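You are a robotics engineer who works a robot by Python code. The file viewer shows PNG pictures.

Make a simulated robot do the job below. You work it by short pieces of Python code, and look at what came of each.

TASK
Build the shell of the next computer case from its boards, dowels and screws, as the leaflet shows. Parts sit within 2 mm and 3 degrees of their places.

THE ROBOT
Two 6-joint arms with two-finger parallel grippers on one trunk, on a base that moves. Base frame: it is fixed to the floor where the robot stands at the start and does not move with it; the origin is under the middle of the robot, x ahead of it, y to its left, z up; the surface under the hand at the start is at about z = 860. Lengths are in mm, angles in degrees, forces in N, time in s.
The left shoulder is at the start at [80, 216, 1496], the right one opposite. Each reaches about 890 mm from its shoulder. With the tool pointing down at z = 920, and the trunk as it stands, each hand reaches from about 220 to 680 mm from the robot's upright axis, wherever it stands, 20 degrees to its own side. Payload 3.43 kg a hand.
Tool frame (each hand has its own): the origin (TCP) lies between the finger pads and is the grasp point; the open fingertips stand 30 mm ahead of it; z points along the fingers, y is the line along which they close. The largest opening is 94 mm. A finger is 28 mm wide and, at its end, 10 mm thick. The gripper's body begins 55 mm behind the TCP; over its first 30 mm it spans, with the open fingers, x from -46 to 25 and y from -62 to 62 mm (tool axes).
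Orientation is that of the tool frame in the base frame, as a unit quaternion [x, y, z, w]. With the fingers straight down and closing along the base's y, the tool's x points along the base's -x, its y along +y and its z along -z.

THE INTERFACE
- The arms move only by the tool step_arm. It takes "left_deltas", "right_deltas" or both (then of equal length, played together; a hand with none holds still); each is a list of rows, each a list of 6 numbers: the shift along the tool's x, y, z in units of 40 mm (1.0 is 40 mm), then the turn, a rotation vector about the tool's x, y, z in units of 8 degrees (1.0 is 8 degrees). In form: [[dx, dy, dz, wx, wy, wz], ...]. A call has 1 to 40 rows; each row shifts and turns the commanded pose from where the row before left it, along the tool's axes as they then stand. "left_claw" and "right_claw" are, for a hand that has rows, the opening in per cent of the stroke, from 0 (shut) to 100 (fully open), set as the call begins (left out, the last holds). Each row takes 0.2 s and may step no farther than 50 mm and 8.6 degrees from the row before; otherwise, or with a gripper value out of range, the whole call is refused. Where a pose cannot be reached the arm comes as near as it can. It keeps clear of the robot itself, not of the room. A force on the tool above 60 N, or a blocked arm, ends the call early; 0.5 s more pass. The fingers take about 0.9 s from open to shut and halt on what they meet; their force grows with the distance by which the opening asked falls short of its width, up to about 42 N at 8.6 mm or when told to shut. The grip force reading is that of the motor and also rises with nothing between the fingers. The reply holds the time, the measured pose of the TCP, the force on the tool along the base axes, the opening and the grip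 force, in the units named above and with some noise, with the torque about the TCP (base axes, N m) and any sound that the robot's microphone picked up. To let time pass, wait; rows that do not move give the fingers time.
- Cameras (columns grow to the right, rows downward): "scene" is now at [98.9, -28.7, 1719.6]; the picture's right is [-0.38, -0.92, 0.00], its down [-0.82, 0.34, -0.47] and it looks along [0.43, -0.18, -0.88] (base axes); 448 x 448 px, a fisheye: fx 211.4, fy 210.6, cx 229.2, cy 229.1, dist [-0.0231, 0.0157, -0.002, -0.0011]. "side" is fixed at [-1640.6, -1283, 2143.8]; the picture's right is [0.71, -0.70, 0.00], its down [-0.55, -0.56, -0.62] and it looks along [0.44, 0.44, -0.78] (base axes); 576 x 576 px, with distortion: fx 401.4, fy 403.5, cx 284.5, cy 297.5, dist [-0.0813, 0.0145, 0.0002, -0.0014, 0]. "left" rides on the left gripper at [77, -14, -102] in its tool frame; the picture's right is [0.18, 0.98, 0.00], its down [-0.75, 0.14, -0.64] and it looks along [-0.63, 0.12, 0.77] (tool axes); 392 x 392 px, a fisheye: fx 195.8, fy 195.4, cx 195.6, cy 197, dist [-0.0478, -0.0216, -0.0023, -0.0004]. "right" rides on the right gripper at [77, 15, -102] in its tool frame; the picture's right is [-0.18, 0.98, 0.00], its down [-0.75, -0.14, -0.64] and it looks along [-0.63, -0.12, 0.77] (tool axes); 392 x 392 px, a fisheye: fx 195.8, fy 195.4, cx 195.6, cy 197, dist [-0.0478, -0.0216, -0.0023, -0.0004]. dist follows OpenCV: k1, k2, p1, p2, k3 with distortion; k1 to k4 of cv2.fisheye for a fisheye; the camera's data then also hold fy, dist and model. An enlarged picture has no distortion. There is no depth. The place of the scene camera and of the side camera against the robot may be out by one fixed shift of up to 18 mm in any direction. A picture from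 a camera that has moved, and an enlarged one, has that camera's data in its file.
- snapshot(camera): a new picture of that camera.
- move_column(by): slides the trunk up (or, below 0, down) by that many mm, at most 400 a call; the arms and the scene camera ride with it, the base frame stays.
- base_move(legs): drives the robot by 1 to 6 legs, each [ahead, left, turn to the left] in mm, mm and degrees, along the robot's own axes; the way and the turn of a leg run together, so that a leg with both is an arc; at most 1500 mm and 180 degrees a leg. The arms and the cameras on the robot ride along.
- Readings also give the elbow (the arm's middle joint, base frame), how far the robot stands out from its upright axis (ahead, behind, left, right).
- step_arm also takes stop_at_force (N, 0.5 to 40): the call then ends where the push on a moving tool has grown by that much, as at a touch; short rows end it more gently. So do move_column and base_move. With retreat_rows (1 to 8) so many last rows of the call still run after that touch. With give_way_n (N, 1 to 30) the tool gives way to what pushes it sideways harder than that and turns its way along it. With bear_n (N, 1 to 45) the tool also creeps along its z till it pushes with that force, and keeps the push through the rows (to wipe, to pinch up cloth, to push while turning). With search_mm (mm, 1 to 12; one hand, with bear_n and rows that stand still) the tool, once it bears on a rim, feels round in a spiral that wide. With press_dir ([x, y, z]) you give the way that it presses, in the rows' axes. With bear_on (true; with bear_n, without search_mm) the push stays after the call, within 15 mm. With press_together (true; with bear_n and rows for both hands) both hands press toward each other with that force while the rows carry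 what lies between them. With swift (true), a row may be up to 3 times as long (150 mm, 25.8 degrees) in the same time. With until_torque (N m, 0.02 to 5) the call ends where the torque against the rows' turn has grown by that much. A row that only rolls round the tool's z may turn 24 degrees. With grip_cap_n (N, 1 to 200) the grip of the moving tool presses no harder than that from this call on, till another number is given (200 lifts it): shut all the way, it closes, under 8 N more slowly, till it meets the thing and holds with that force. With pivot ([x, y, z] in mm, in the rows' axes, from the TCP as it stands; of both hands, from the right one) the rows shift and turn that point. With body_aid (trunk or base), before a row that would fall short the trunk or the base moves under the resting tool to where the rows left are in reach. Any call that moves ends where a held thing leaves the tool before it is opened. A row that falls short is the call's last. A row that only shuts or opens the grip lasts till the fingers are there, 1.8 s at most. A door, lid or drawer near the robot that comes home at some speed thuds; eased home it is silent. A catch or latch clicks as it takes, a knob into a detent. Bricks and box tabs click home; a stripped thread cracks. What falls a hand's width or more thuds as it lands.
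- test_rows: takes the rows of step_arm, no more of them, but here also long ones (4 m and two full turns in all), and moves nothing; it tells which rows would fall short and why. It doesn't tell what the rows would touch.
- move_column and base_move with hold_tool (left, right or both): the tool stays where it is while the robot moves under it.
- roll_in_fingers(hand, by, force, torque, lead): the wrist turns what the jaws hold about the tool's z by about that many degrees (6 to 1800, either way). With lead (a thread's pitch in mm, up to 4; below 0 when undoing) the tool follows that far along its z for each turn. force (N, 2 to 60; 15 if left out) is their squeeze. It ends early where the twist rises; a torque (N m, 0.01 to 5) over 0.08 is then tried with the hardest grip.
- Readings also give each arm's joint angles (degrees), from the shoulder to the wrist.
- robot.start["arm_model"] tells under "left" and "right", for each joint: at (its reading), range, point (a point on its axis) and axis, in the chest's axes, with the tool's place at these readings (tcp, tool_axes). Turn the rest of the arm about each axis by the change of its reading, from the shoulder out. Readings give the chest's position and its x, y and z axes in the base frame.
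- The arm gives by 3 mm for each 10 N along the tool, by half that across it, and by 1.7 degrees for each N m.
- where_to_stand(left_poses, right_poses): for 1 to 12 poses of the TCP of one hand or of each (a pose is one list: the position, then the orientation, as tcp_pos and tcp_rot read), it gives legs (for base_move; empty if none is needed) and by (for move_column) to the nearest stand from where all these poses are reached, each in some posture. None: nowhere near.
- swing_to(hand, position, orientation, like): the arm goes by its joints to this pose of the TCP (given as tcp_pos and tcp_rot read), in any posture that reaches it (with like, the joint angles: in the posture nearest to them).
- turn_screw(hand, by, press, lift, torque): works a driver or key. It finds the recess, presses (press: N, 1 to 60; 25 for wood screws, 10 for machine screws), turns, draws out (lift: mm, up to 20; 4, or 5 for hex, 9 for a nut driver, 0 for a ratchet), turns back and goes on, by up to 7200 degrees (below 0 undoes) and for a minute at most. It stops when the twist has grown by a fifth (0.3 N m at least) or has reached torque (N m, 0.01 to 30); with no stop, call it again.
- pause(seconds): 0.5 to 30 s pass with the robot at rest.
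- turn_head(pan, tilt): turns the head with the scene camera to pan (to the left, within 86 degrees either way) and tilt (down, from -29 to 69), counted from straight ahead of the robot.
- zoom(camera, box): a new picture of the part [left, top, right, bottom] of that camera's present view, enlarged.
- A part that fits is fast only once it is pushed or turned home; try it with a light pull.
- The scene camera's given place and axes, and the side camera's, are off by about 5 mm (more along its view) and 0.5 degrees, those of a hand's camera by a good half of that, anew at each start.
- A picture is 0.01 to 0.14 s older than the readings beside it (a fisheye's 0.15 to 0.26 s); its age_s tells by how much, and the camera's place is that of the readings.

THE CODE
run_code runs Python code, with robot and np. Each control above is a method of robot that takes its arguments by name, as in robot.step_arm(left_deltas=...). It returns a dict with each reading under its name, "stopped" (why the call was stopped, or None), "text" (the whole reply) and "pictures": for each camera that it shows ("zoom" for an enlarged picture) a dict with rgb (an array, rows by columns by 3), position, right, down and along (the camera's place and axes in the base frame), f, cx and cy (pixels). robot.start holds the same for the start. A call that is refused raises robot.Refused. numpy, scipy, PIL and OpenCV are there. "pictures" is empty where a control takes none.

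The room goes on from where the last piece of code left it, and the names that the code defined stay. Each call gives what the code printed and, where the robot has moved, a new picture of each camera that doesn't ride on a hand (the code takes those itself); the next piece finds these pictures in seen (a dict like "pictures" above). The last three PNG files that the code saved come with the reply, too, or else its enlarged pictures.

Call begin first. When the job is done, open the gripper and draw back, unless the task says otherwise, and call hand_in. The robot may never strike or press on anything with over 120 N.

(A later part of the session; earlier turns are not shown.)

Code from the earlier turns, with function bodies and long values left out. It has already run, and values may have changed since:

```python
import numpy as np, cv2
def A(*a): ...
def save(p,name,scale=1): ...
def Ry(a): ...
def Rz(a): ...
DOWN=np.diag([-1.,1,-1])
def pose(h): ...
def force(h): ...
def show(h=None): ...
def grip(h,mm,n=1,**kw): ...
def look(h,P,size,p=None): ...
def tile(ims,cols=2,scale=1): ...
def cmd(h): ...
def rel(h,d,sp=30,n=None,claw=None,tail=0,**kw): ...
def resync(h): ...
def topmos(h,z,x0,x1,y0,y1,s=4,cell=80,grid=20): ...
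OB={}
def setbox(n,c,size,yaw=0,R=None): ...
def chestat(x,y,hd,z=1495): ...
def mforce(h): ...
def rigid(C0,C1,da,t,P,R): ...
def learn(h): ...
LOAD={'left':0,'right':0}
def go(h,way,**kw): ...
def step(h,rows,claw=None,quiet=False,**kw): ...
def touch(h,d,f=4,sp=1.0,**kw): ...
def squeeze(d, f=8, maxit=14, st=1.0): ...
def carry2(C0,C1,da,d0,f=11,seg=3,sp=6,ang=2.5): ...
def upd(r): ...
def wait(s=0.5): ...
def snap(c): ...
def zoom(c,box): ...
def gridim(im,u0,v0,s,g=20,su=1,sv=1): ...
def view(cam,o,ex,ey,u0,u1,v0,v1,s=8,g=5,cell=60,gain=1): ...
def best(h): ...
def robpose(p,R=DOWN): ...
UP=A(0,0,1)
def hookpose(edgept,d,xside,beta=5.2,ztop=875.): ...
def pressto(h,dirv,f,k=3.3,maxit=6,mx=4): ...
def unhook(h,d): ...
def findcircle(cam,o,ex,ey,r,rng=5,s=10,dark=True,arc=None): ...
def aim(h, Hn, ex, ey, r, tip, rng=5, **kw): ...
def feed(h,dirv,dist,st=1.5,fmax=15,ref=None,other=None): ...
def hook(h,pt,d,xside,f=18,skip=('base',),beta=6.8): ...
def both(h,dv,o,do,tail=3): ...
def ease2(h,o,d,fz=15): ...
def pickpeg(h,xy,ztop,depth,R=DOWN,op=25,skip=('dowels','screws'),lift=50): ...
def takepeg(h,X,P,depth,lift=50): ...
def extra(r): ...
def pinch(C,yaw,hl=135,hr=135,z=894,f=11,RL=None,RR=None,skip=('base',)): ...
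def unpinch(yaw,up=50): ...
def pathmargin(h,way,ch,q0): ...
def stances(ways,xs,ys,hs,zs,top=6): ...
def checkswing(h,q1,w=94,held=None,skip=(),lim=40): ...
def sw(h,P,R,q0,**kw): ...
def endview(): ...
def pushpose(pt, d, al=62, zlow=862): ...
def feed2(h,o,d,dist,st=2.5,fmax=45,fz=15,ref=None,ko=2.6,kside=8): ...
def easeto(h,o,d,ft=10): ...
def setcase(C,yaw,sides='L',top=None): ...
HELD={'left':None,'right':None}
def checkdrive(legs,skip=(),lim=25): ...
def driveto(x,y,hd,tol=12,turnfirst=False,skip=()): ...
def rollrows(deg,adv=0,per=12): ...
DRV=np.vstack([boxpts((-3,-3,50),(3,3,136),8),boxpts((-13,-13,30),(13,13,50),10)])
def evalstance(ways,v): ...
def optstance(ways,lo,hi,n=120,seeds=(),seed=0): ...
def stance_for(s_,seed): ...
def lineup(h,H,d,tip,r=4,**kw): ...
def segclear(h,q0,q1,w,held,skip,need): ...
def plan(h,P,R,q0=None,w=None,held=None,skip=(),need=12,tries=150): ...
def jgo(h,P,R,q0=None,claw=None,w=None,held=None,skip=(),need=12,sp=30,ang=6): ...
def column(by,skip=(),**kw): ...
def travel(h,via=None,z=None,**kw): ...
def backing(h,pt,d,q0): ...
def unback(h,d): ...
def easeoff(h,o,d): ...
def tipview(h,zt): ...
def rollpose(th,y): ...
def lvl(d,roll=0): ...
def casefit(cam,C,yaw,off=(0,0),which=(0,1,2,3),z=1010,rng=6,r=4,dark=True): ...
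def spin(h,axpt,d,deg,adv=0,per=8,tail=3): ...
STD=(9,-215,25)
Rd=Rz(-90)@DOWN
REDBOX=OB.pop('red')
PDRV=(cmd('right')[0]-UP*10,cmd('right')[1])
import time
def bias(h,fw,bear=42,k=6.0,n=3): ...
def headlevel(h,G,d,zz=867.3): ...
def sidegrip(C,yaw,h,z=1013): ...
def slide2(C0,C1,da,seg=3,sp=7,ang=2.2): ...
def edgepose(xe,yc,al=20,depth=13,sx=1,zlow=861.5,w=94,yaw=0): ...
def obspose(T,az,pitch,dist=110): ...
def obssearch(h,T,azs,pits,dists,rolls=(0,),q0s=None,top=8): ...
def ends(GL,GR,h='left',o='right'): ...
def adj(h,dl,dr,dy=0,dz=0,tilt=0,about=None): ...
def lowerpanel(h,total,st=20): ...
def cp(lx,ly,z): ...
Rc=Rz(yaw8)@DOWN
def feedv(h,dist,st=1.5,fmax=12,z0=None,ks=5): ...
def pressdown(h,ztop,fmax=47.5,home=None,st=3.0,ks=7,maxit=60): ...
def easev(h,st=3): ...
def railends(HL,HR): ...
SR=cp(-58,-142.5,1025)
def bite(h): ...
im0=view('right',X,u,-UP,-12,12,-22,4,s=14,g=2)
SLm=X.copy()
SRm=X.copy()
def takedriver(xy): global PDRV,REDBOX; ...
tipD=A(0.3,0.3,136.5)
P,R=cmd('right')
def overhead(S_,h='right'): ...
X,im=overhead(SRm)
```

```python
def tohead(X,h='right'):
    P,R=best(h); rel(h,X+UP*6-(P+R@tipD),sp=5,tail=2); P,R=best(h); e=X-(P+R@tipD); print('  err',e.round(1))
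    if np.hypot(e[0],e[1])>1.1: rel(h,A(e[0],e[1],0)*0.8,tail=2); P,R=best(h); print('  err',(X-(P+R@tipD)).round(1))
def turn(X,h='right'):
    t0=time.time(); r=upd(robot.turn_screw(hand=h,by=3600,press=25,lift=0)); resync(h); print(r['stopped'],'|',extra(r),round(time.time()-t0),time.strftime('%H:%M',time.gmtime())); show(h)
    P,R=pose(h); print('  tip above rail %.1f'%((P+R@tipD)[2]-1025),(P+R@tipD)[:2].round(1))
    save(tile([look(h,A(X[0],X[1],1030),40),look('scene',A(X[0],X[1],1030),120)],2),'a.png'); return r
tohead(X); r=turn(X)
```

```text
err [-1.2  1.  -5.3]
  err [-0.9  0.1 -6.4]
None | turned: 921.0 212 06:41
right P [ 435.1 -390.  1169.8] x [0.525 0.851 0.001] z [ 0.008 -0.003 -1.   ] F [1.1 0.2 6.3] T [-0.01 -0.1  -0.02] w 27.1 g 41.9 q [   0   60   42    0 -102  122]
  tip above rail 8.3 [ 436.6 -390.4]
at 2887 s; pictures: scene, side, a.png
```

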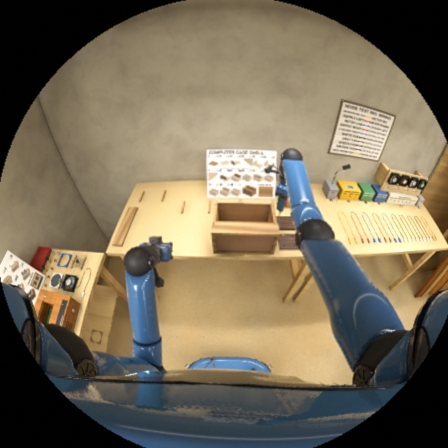

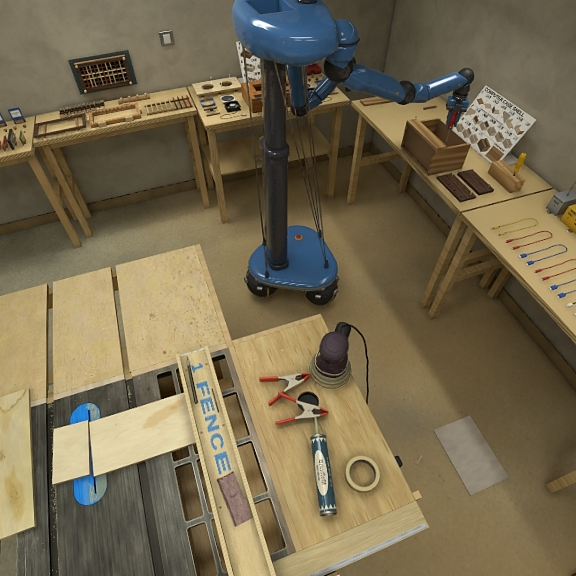

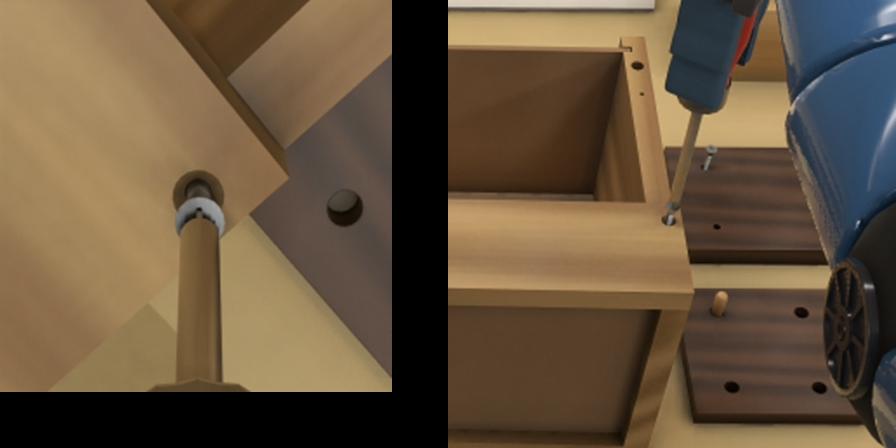

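```python
r=turn(X)
```

```text
None | turned: 1019.0 208 06:45
right P [ 435.3 -390.7 1165.8] x [0.266 0.964 0.001] z [ 0.003  0.    -1.   ] F [ 1.2 -0.   5.5] T [ 0.05 -0.08  0.03] w 26.9 g 42.2 q [   0   60   40    0 -101  106]
  tip above rail 4.3 [ 436.  -390.4]
at 2934 s; pictures: scene, side, a.png
```

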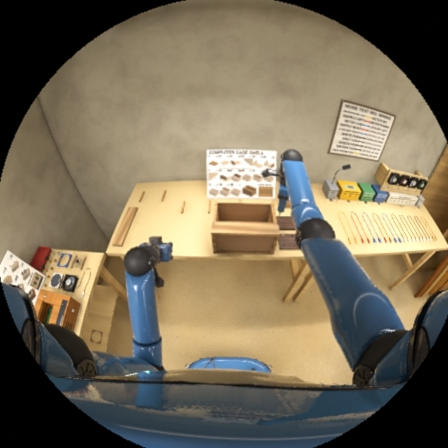

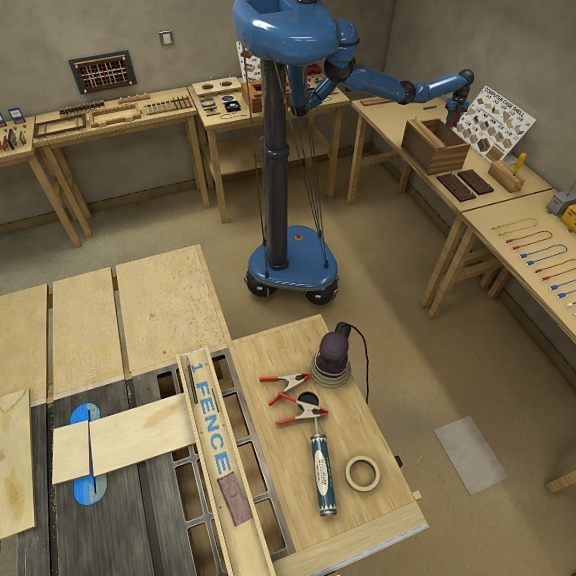

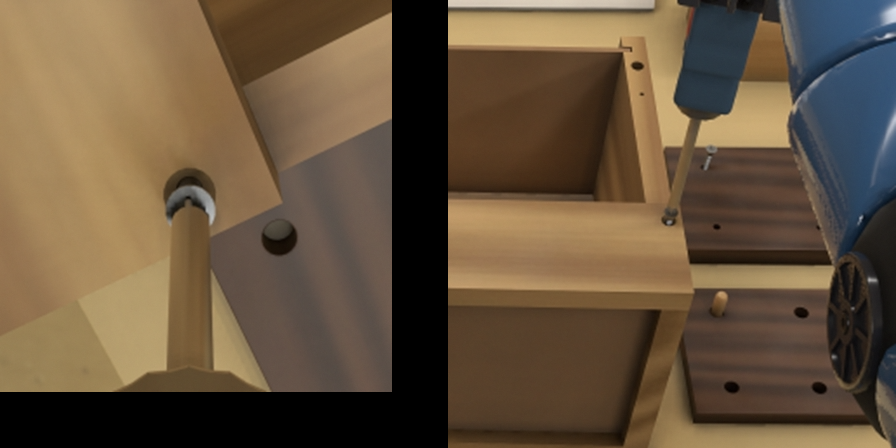

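```python
r=turn(X)
```

```text
None | turned: 1180.0 242 06:50
right P [ 434.2 -391.6 1157.8] x [-0.075  0.997  0.005] z [ 0.01   0.006 -1.   ] F [0.6 0.7 5.8] T [ 0.11 -0.1  -0.02] w 26.7 g 41.9 q [   0   59   41    0 -100   86]
  tip above rail -3.7 [ 435.8 -390.5]
at 2989 s; pictures: scene, side, a.png
```

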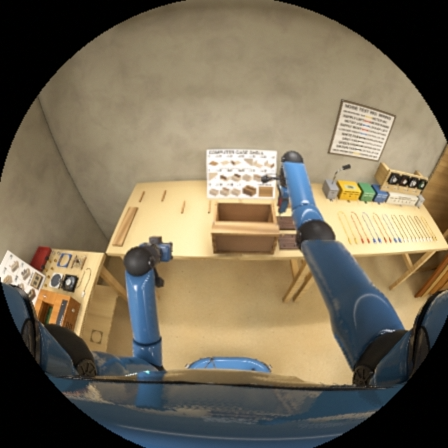

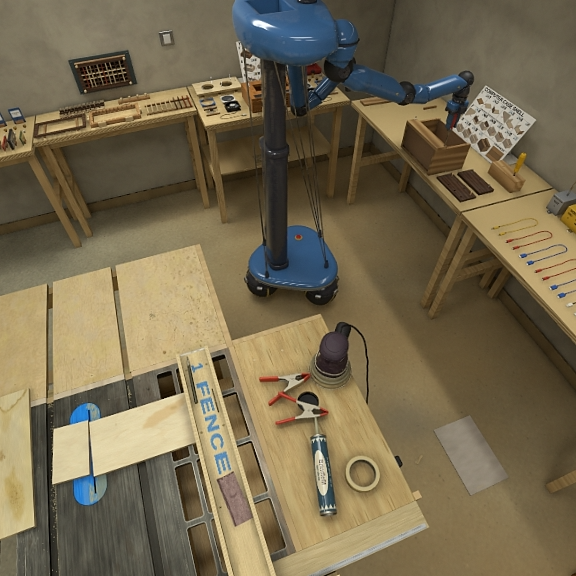

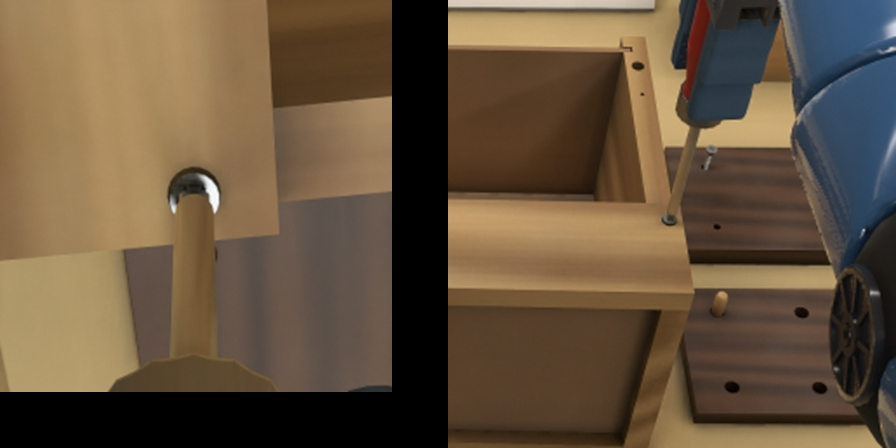

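```python
def turn(X,h='right',by=3600):
    t0=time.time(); r=upd(robot.turn_screw(hand=h,by=by,press=25,lift=0)); resync(h); print(r['stopped'],'|',extra(r),round(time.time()-t0),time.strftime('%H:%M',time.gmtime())); show(h)
    P,R=pose(h); print('  tip above rail %.1f'%((P+R@tipD)[2]-1025),(P+R@tipD)[:2].round(1))
    save(tile([look(h,A(X[0],X[1],1030),40),look('scene',A(X[0],X[1],1030),120)],2),'a.png'); return r
r=turn(X,by=400)
```

```text
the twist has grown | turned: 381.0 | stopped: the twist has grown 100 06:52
right P [ 434.4 -391.3 1157.4] x [-0.825  0.565 -0.001] z [ 0.002  0.002 -1.   ] F [-2.5  1.2  5. ] T [ 0.11  0.29 -0.02] w 26.7 g 41.8 q [   0   60   40    0 -100   34]
  tip above rail -4.1 [ 434.7 -390.6]
at 3009 s; pictures: scene, side, a.png
```

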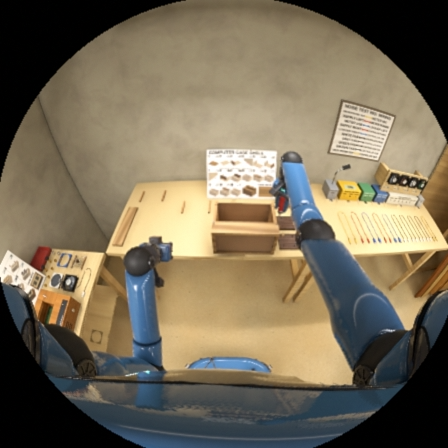

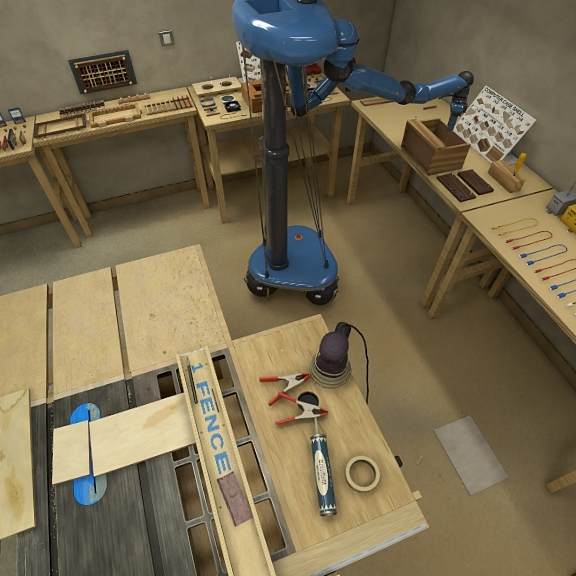

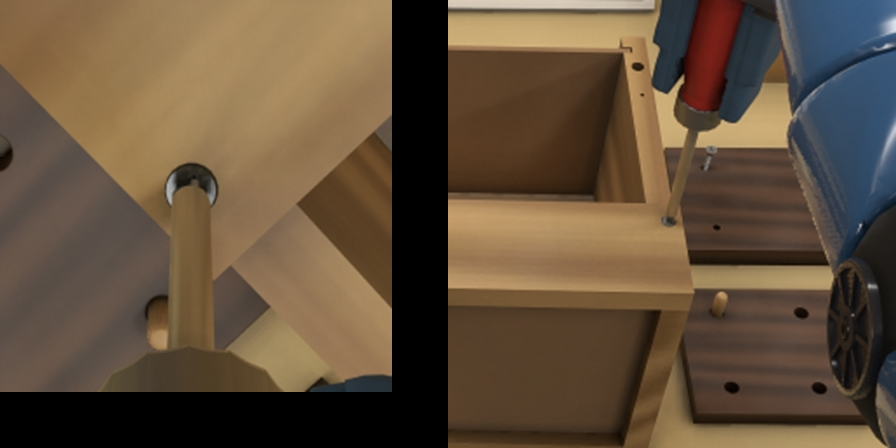

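```python
rel('right',UP*12,sp=3,tail=1); P,R=cmd('right')
go('right',[(A(P[0]+8,P[1],1195),DOWN)],held=DRV,sp=8,ang=8)
im0=look('right',A(X[0],X[1],1025),24)
setbox('scrFR',SR,[8,8,1])
go('right',[(A(P[0],P[1],1208),DOWN)],held=DRV)
driveto(SLm[0]-732,SLm[1]+216,0,tol=6)
X,im=overhead(SLm); save(im0,'b.png'); save(im,'a.png')
```

```text
right path margin 12, end [   0.   63.   40.   -0. -103.    0.] {'held-railF': 13.5, 'held-scrFR': -1.0}
Traceback (most recent call last):
  File "code259", line 2, in <module>
    go('right',[(A(P[0]+8,P[1],1195),DOWN)],held=DRV,sp=8,ang=8)
    ~~^^^^^^^^^^^^^^^^^^^^^^^^^^^^^^^^^^^^^^^^^^^^^^^^^^^^^^^^^^
RuntimeError: path not clear
at 3010 s; pictures: scene, side
```

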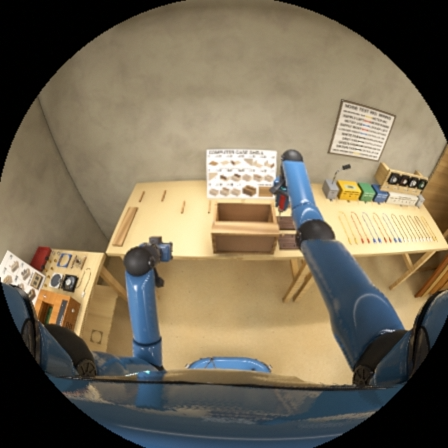

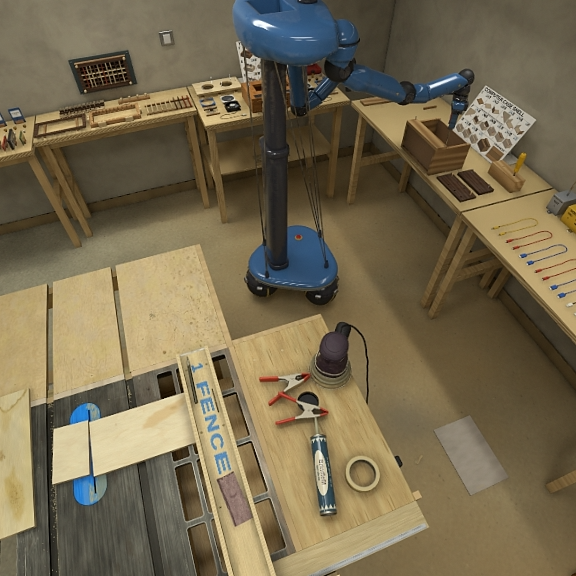

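```python
OB.pop('scrFR'); P,R=cmd('right')
go('right',[(A(P[0]+8,P[1],1195),DOWN)],held=DRV,sp=8,ang=8)
im0=look('right',A(X[0],X[1],1025),24)
go('right',[(A(P[0],P[1],1208),DOWN)],held=DRV)
driveto(SLm[0]-732,SLm[1]+216,0,tol=6)
X,im=overhead(SLm); save(im0,'b.png'); save(im,'a.png')
```

```text
right path margin 12, end [   0.   63.   40.   -0. -103.    0.] {'held-railF': 13.5}
  right path margin 8, end [   0.   61.   46.   -0. -107.    0.] {}
  base [-292.   114.2   -0.3]
  jgo right 2 pts; q [   0.   61.   45.   -0. -107.   -1.] err [-1.6  1.2  0.1]
  hole [ 439.9 -106.9 1041.3] score 0.35 r 3.9 tool err [-1.78 -2.47 25.98]
at 3016 s; pictures: scene, side, b.png, a.png
```

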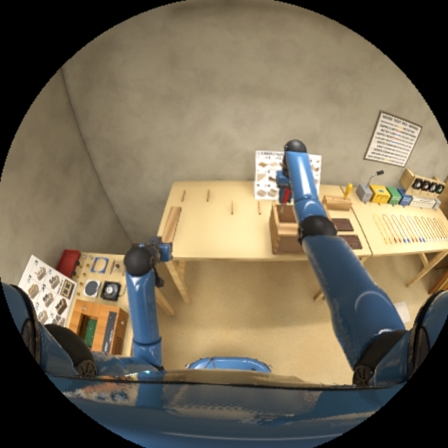

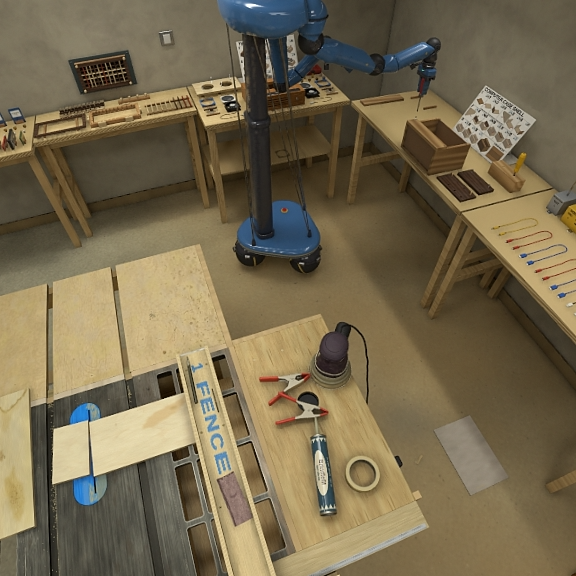

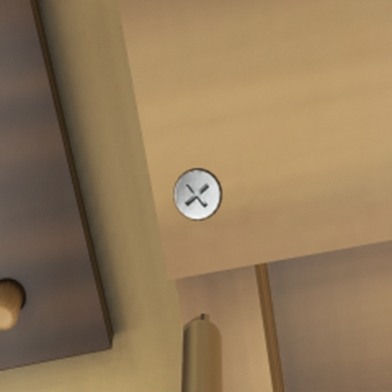

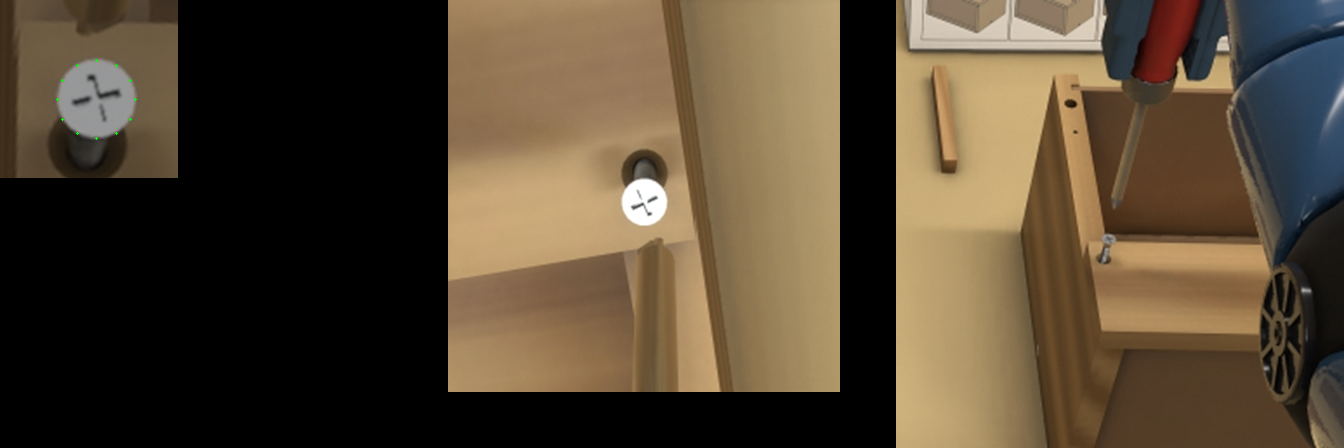

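```python
OB.pop('scrFL'); tohead(X); P,R=best('right')
save(tile([view('right',P,R[:,1],R[:,2],-12,12,110,160,s=9),look('right',X,24)]),'a.png')
```

```text
err [-0.3 -0.  -4.5]
at 3019 s; pictures: scene, side, a.png
```

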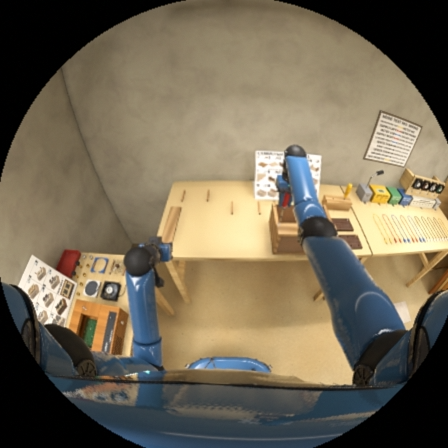

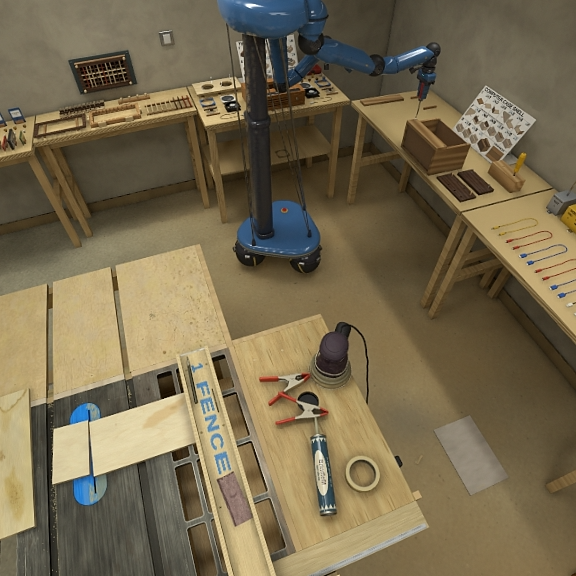

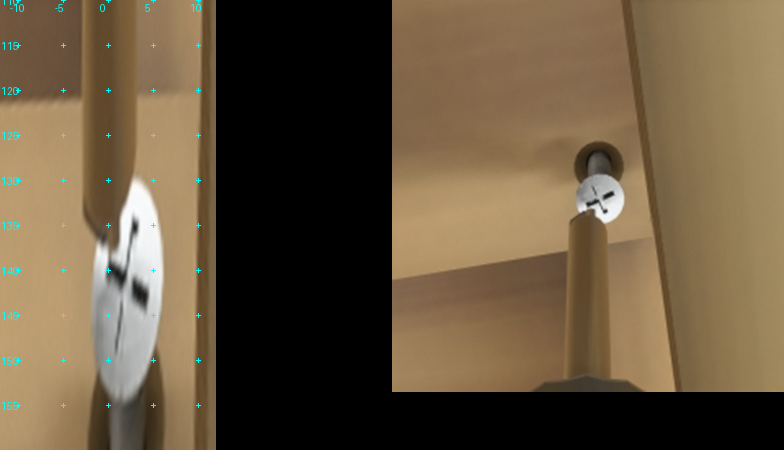

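```python
rel('right',R[:,1]*1.5+UP*1,tail=2); r=turn(X)
```

```text
None | turned: 891.0 259 06:58
right P [ 439.  -105.3 1170.1] x [0.498 0.867 0.002] z [ 0.007 -0.002 -1.   ] F [0.9 0.5 6.2] T [ 0.07 -0.12  0.  ] w 26.7 g 42.6 q [   1   60   43    0 -102  119]
  tip above rail 8.6 [ 440.4 -105.4]
at 3079 s; pictures: scene, side, a.png
```

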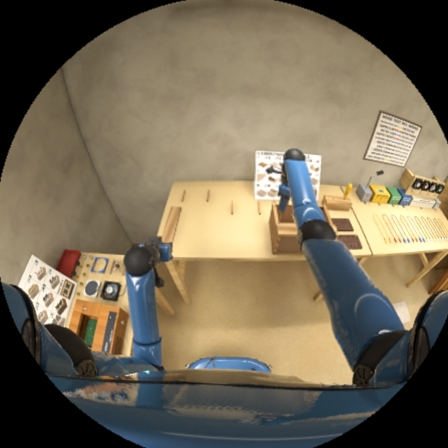

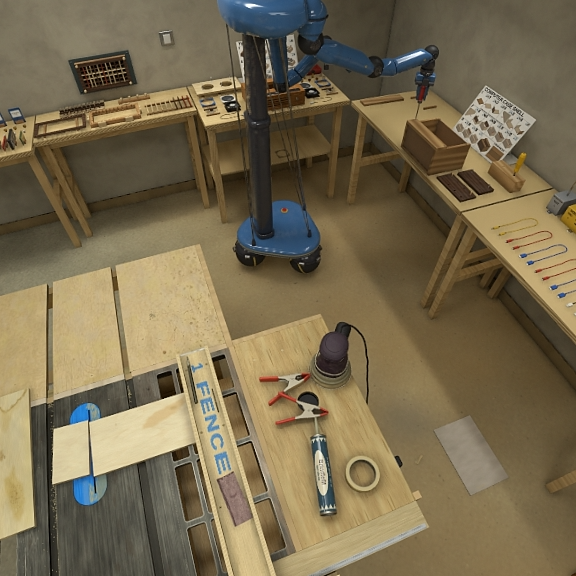

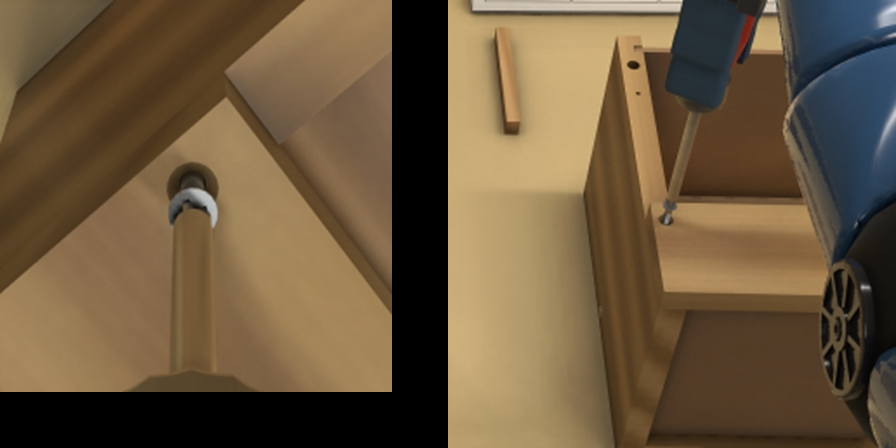

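```python
r=turn(X)
```

```text
None | turned: 1010.0 233 07:03
right P [ 437.5 -104.9 1164.1] x [ 0.24   0.971 -0.002] z [ 0.007 -0.004 -1.   ] F [1.7 0.9 5.8] T [ 0.14 -0.19  0.03] w 26.7 g 42.4 q [   1   59   42    0 -101  103]
  tip above rail 2.6 [ 438.9 -105.2]
at 3129 s; pictures: scene, side, a.png
```

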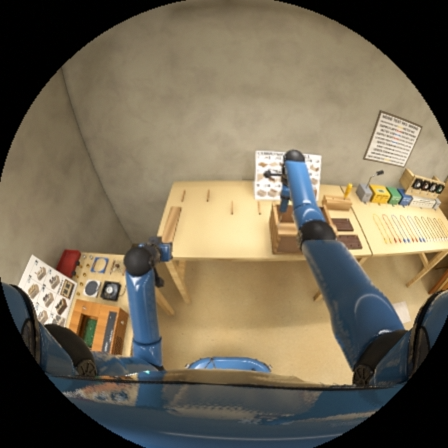

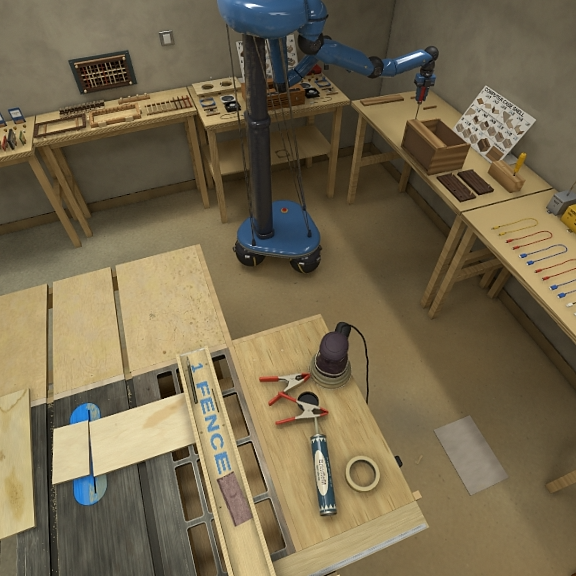

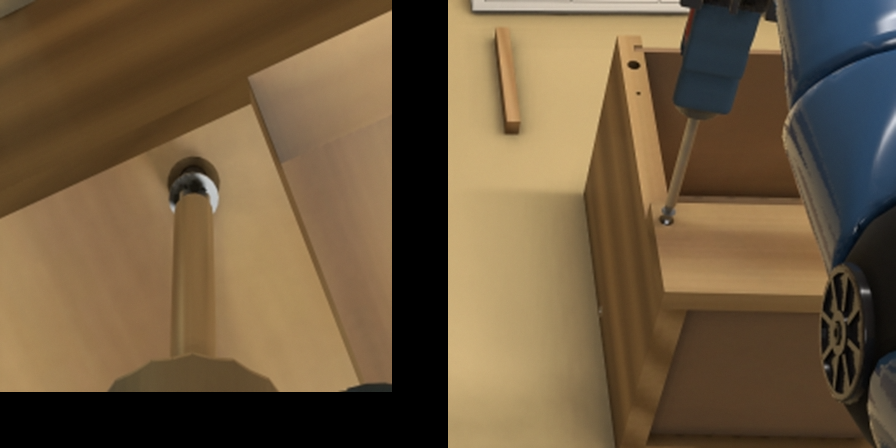

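```python
r=turn(X,by=900)
```

```text
None | turned: 898.0 197 07:06
right P [ 439.1 -107.  1161. ] x [-0.697  0.717 -0.003] z [ 0.007  0.003 -1.   ] F [0.3 1.2 6.2] T [ 0.11 -0.12  0.  ] w 26.7 g 42.1 q [   1   59   42    0 -101   45]
  tip above rail -0.5 [ 440.1 -106.2]
at 3173 s; pictures: scene, side, a.png
```

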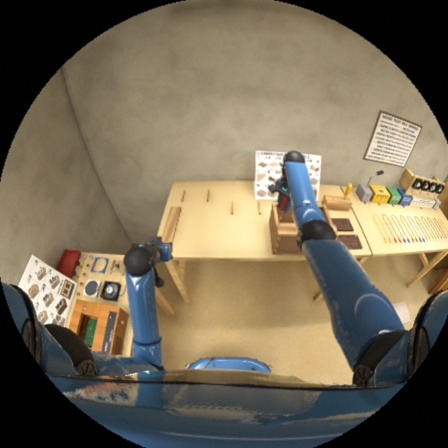

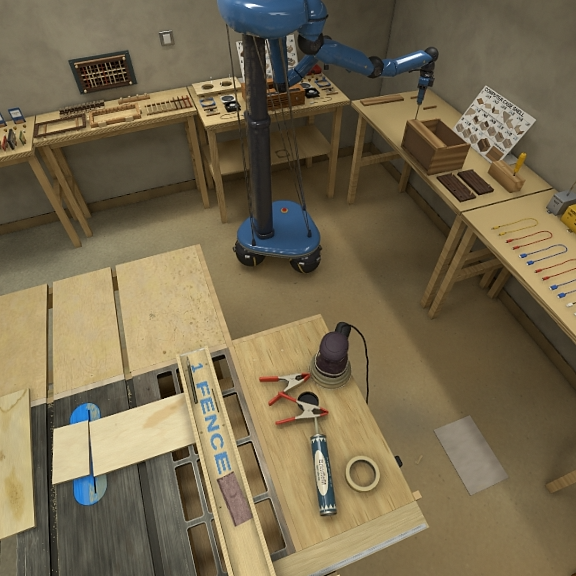

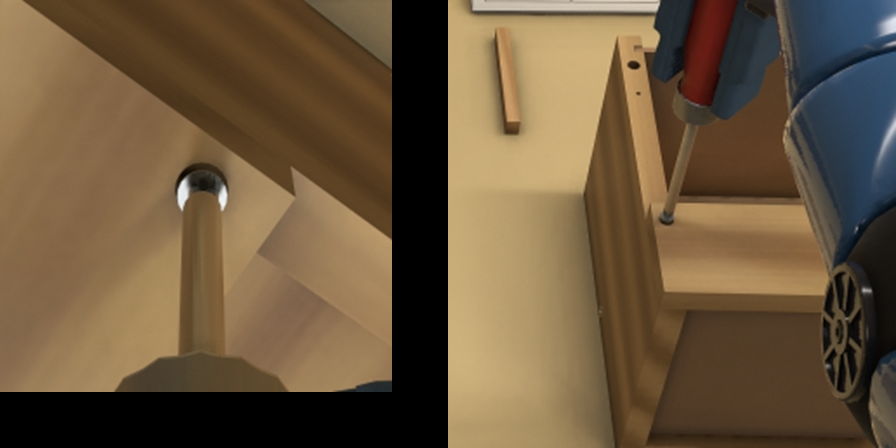

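```python
r=turn(X,by=850)
```

```text
the twist has grown | turned: 738.0 | stopped: the twist has grown 216 07:10
right P [ 442.2 -104.1 1157.5] x [ 0.23  -0.973  0.006] z [-0.019 -0.011 -1.   ] F [-2.3  1.2  6.2] T [0.08 0.41 0.02] w 26.7 g 41.9 q [   0   62   36    0  -99 -104]
  tip above rail -4.0 [ 439.4 -106. ]
at 3215 s; pictures: scene, side, a.png
```

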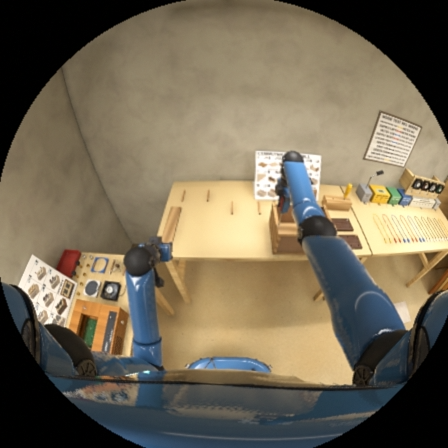

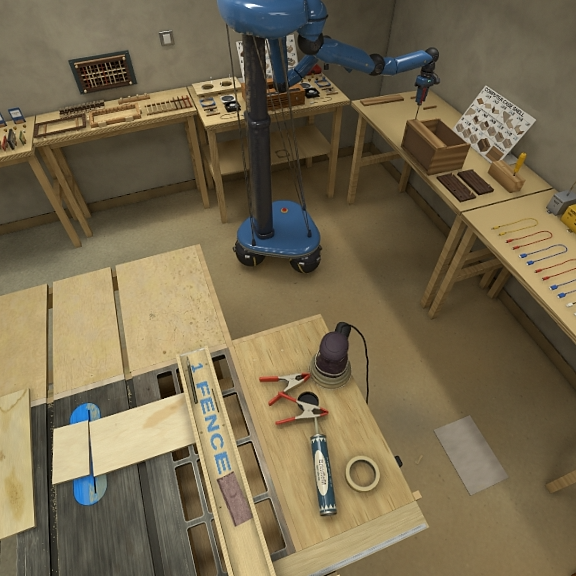

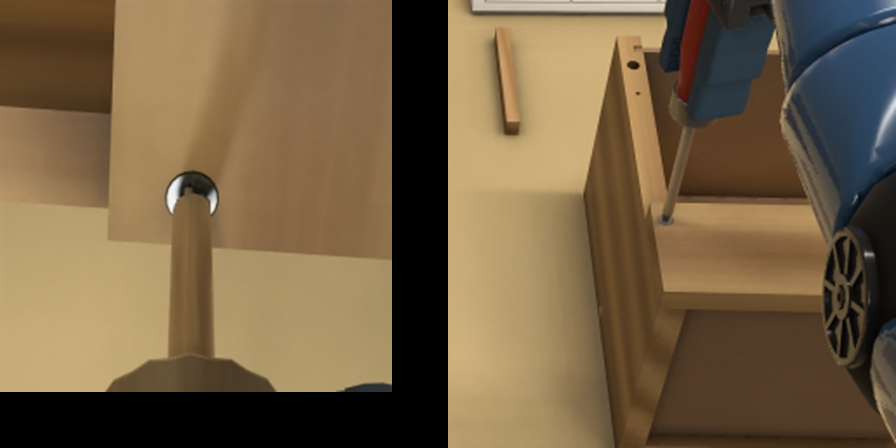

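```python
rel('right',UP*12,sp=3,tail=1); P,R=cmd('right')
go('right',[(A(P[0]+4,P[1],1195),DOWN)],held=DRV,sp=8,ang=8)
save(look('right',A(X[0],X[1],1025),24),'b.png')
go('right',[(A(P[0]-4,P[1],1208),DOWN)],held=DRV)
def overblock():
    travel('right',z=1200); driveto(*STD)
    jgo('right',A(714,-507,1102),Rd,[41,47,55,0,-102,74],held=DRV)
    go('right',[(A(754,-532,1086),Rd)],held=DRV,sp=12)
    sh,e,im,X=aim('right',A(753.8,-532,931.4),A(0,-1,0),A(-1,0,0),5.4,tipD,rng=4); save(tile([im,look('right',A(753.8,-532,931.4),40)]),'a.png'); return sh
sh=overblock()
```

```text
right path margin 12, end [   1.   63.   41.   -0. -103.   -1.] {'held-railF': 10.3}
  right path margin 7, end [   1.   61.   47.   -0. -108.   -1.] {}
  jgo right 3 pts; q [  1. -15. 138.   0. -57.  -0.] err [-0.7  1.1 -4.3]
  base [  13.2 -208.    25.7]
  jgo right 2 pts; q [  40.   36.   76.   -0. -112.   75.] err [ 1.2 -0.7  0.3]
  right path margin 8, end [  41.   44.   58.    0. -102.   74.] {}
  hole [ 754.1 -531.8  931.4] score 0.30 r 5.4 tool err [-0.59  1.21 17.99]
at 3238 s; pictures: scene, side, b.png, a.png
```

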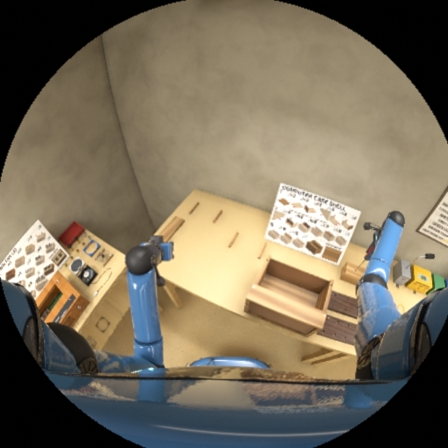

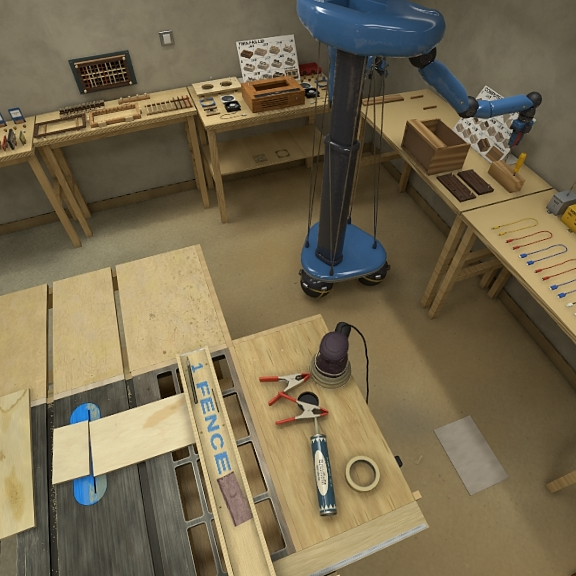

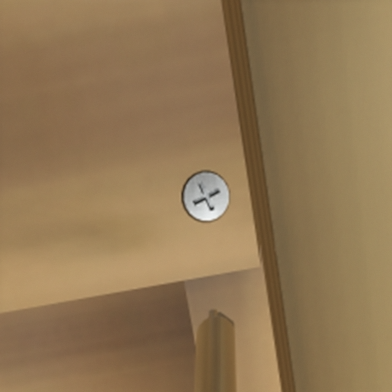

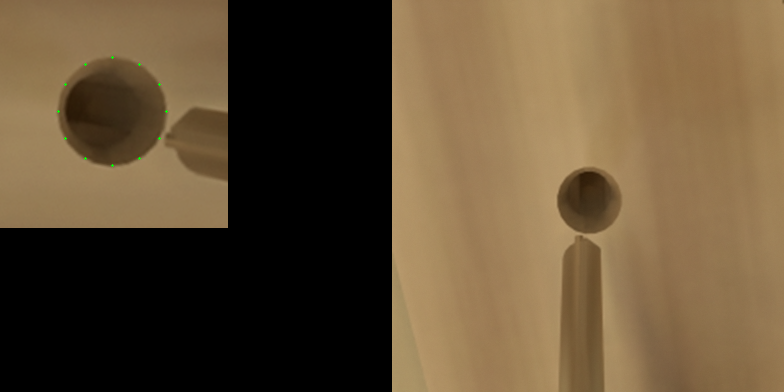

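```python
def stowdriver(sh):
    rel('right',sh,tail=1)
    r=rel('right',[0,0,-78],sp=6,stop_at_force=6,tail=1); print(pose('right')[0],force('right'))
    if r['stopped']: raise RuntimeError('met something')
    touch('right',[0,0,-10],f=3,sp=1.0)
    if pose('right')[0][2]>1005: raise RuntimeError('not down')
    grip('right',47,n=3); HELD['right']=None; LOAD['right']=0
    rel('right',[0,0,97],sp=10,tail=1); OB['red']=REDBOX
    im=look('right',A(757,-533,1020),120)
    P,R=cmd('right'); go('right',[(P+A(-40,25,3),R),(P+A(-65,45,3),Ry(-10)@R)]); travel('right',z=1170); return im
save(stowdriver(sh),'b.png')
driveto(-20,-530,0)
R90=Rz(90)@DOWN
jgo('left',A(490.8,-475,1000),R90,[-15,18,84,0,-102,105],claw=25)
go('left',[(A(490.8,-456.8,975),R90)],sp=8,stop_at_force=4)
save(look('scene',A(490,-440,1000),260),'a.png'); show('left')
```

```text
[ 754.04 -533.01 1007.  ] [-1.46  0.55 -1.2 ]
  touch right stopped in row 10  [ 754.5 -532.4 1000.7] [-0.5 -0.8  0.5] 
  right path margin 3, end [  40.   26.   92.    3. -109.   77.] {'tips-red': 10.2}
  jgo right 2 pts; q [ -1.  -4. 136.  -0. -87.   0.] err [0.2 0.4 1.3]
  base [ -22.6 -526.9    0.3]
  jgo left 3 pts; q [ -21.   18.   87.   -0. -105.  111.] err [-1.  -0.1  0.6]
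  left path margin 12, end [ -19.   17.   84.   -0. -101.  108.] {}
left P [ 490.2 -457.7  974.3] x [ 0.001 -1.     0.003] z [ 0.005 -0.003 -1.   ] F [-0.1  1.  -0.3] T [-0.03  0.01  0.01] w 23.1 g 0.0 q [ -19   16   84    0 -100  108]
at 3266 s; pictures: scene, side, b.png, a.png
```

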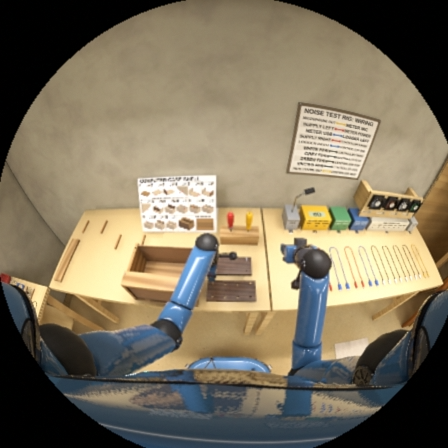

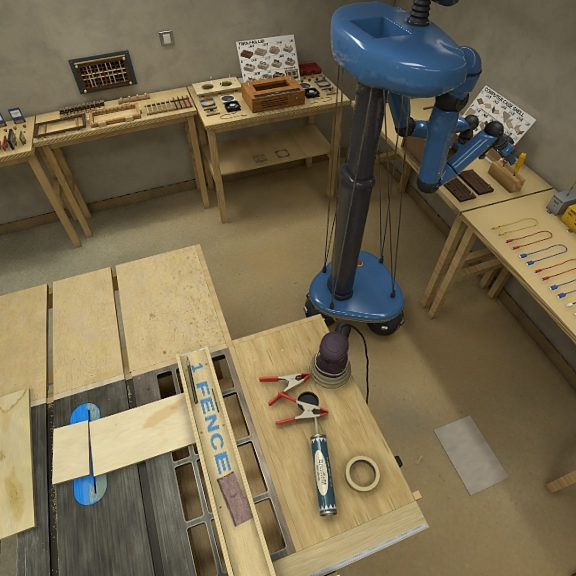

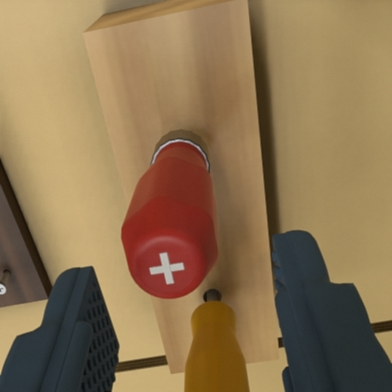

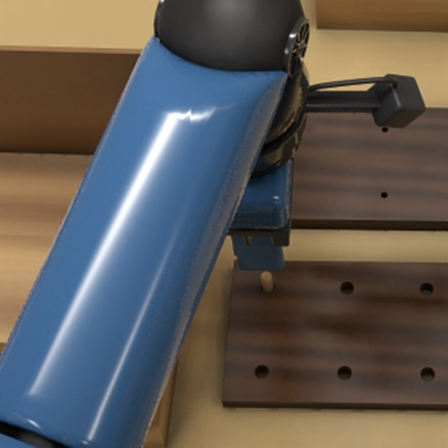

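```python
r=rel('left',-UP*42,sp=4,stop_at_force=4,tail=1); learn('left'); print(r['stopped'])
X,im,b=findcircle('left',A(490.8,-456.8,892.5),A(0,-1,0),A(-1,0,0),2.8,rng=4,s=15,dark=None); P,R=best('left'); print(X,R.T@(X-P))
save(tile([im,look('side',A(490,-430,1000),300)]),'a.png')
```

```text
None
[ 490.8 -457.7  892.5] [-0.6   1.26 40.17]
at 3269 s; pictures: scene, side, a.png
```

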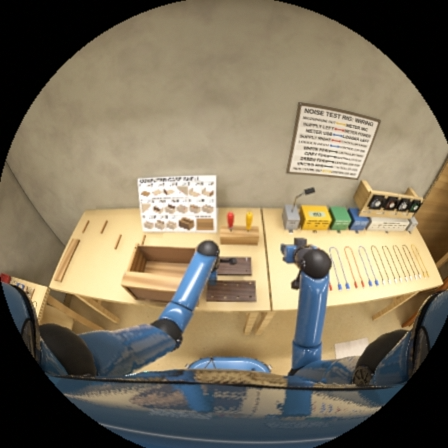

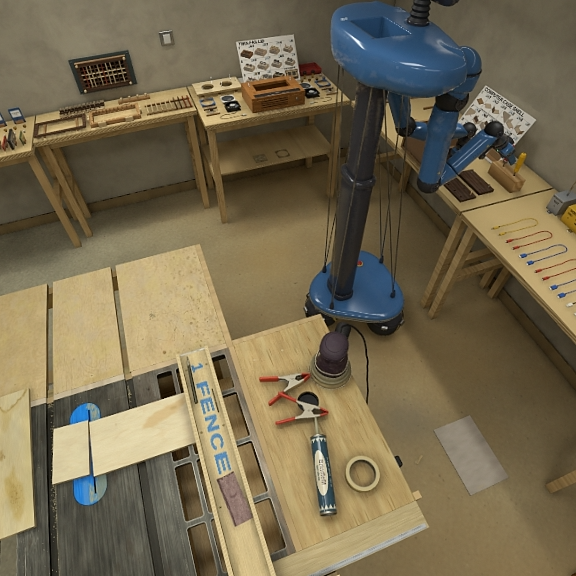

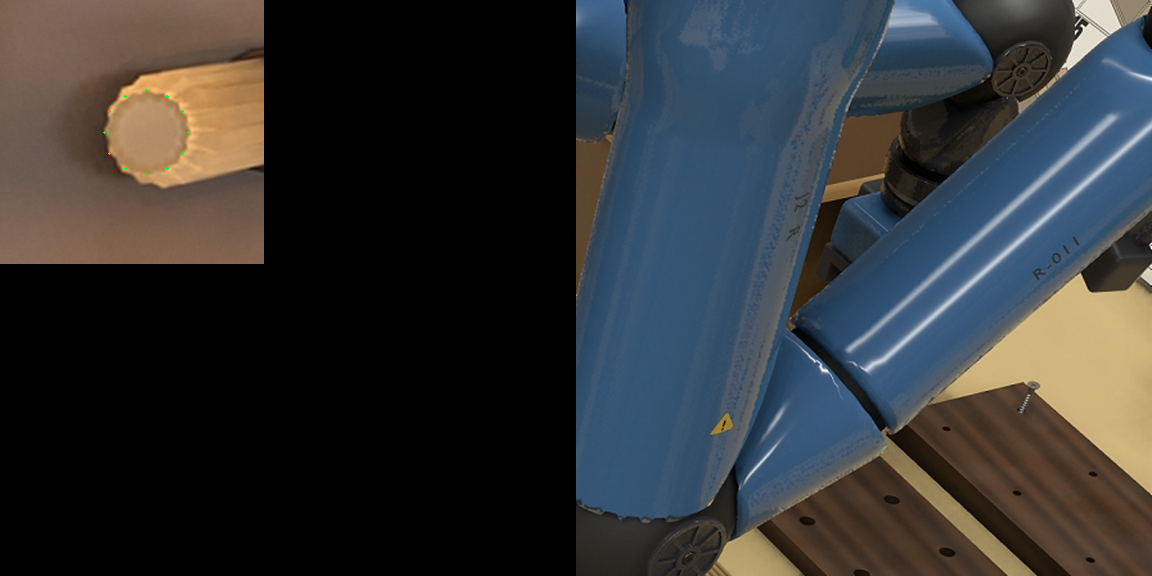

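```python
imL=takepeg('left',X,P,12)
P,R=cmd('left'); go('left',[(P+A(0,-25,45),R)]); travel('left',z=1170)
jgo('right',A(490.8,-619,985),DOWN,[-20,10,90,0,-100,-20],claw=25)
X,P,im=pickpeg('right',(490.8,-619),892.5,13); save(tile([imL,im]),'a.png')
```

```text
closed 6.2 [ 0.   0.2 -0.2]
  left path margin 10, end [ -22.   18.   87.    0. -105.  111.] {}
  jgo left 3 pts; q [ -0.  -4. 136.  -0. -87.  -0.] err [-0.3 -0.9  2.1]
  jgo right 2 pts; q [ -16.   15.   88.   -0. -103.   16.] err [-0.2  0.3 -1.5]
  right path margin 15, end [-16.  15.  83.   0. -98.  16.] {}
  right path margin 21, end [-16.  15.  79.   0. -94.  16.] {}
  top at [ 491.2 -620.2  892.5] tool [ 0.4 -1.7 40.9] score 0.21
at 3286 s; pictures: scene, side, a.png
```

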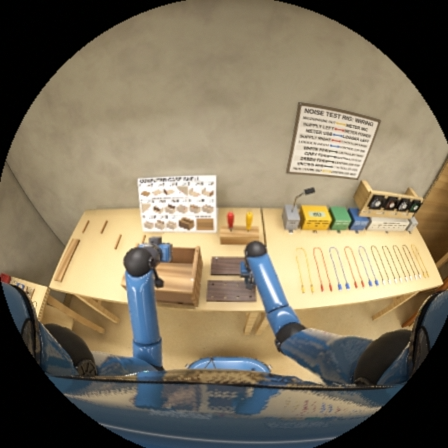

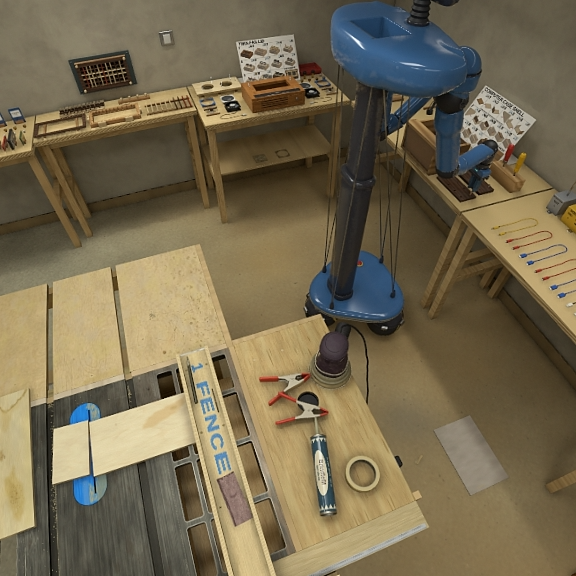

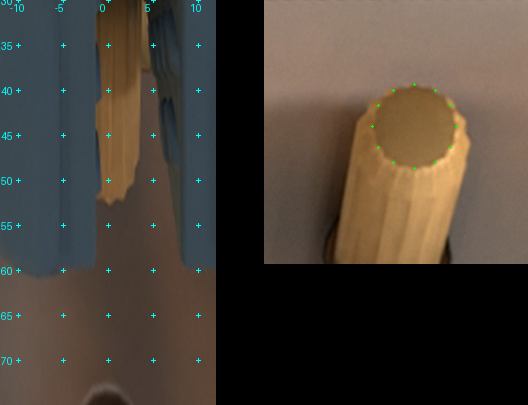

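```python
imR=takepeg('right',X,P,12)
P,R=cmd('right'); go('right',[(P+UP*40,R)]); travel('right',z=1170)
HL=cp(83.1,142.5,1010); HR=cp(83.1,-142.5,1010)
driveto(-60,-250,0)
tipL=A(-0.3,0,47.5)
jgo('left',HL+UP*(48+22),Rc,[-7,38,68,0,-107,7])
sh,e,im,X=aim('left',HL,A(0,-1,0),A(-1,0,0),4,tipL)
P,R=best('left'); rel('left',X+UP*3-(P+R@tipL),sp=4,tail=2,stop_at_force=4)
P,R=best('left'); print(R.T@(X-P)-tipL)
save(tile([imR,im,tipview('left',47.5)],3),'a.png')
```

```text
closed 6.0 [-0.2 -0.8  0.1]
  right path margin 9, end [ -16.   16.   90.    0. -106.   16.] {}
  jgo right 2 pts; q [  0.  -4. 136.   0. -87.  -0.] err [ 1.6 -2.   0.9]
  base [ -60.6 -250.8    0.4]
  jgo left 2 pts; q [  -8.   38.   68.   -0. -106.    7.] err [ 0.8 -0.9 -0.5]
  hole [ 581.3 -108.1 1010. ] score 0.50 r 4.0 tool err [ 1.51  1.05 22.2 ]
[-0.41  0.84  2.78]
at 3304 s; pictures: scene, side, a.png
```

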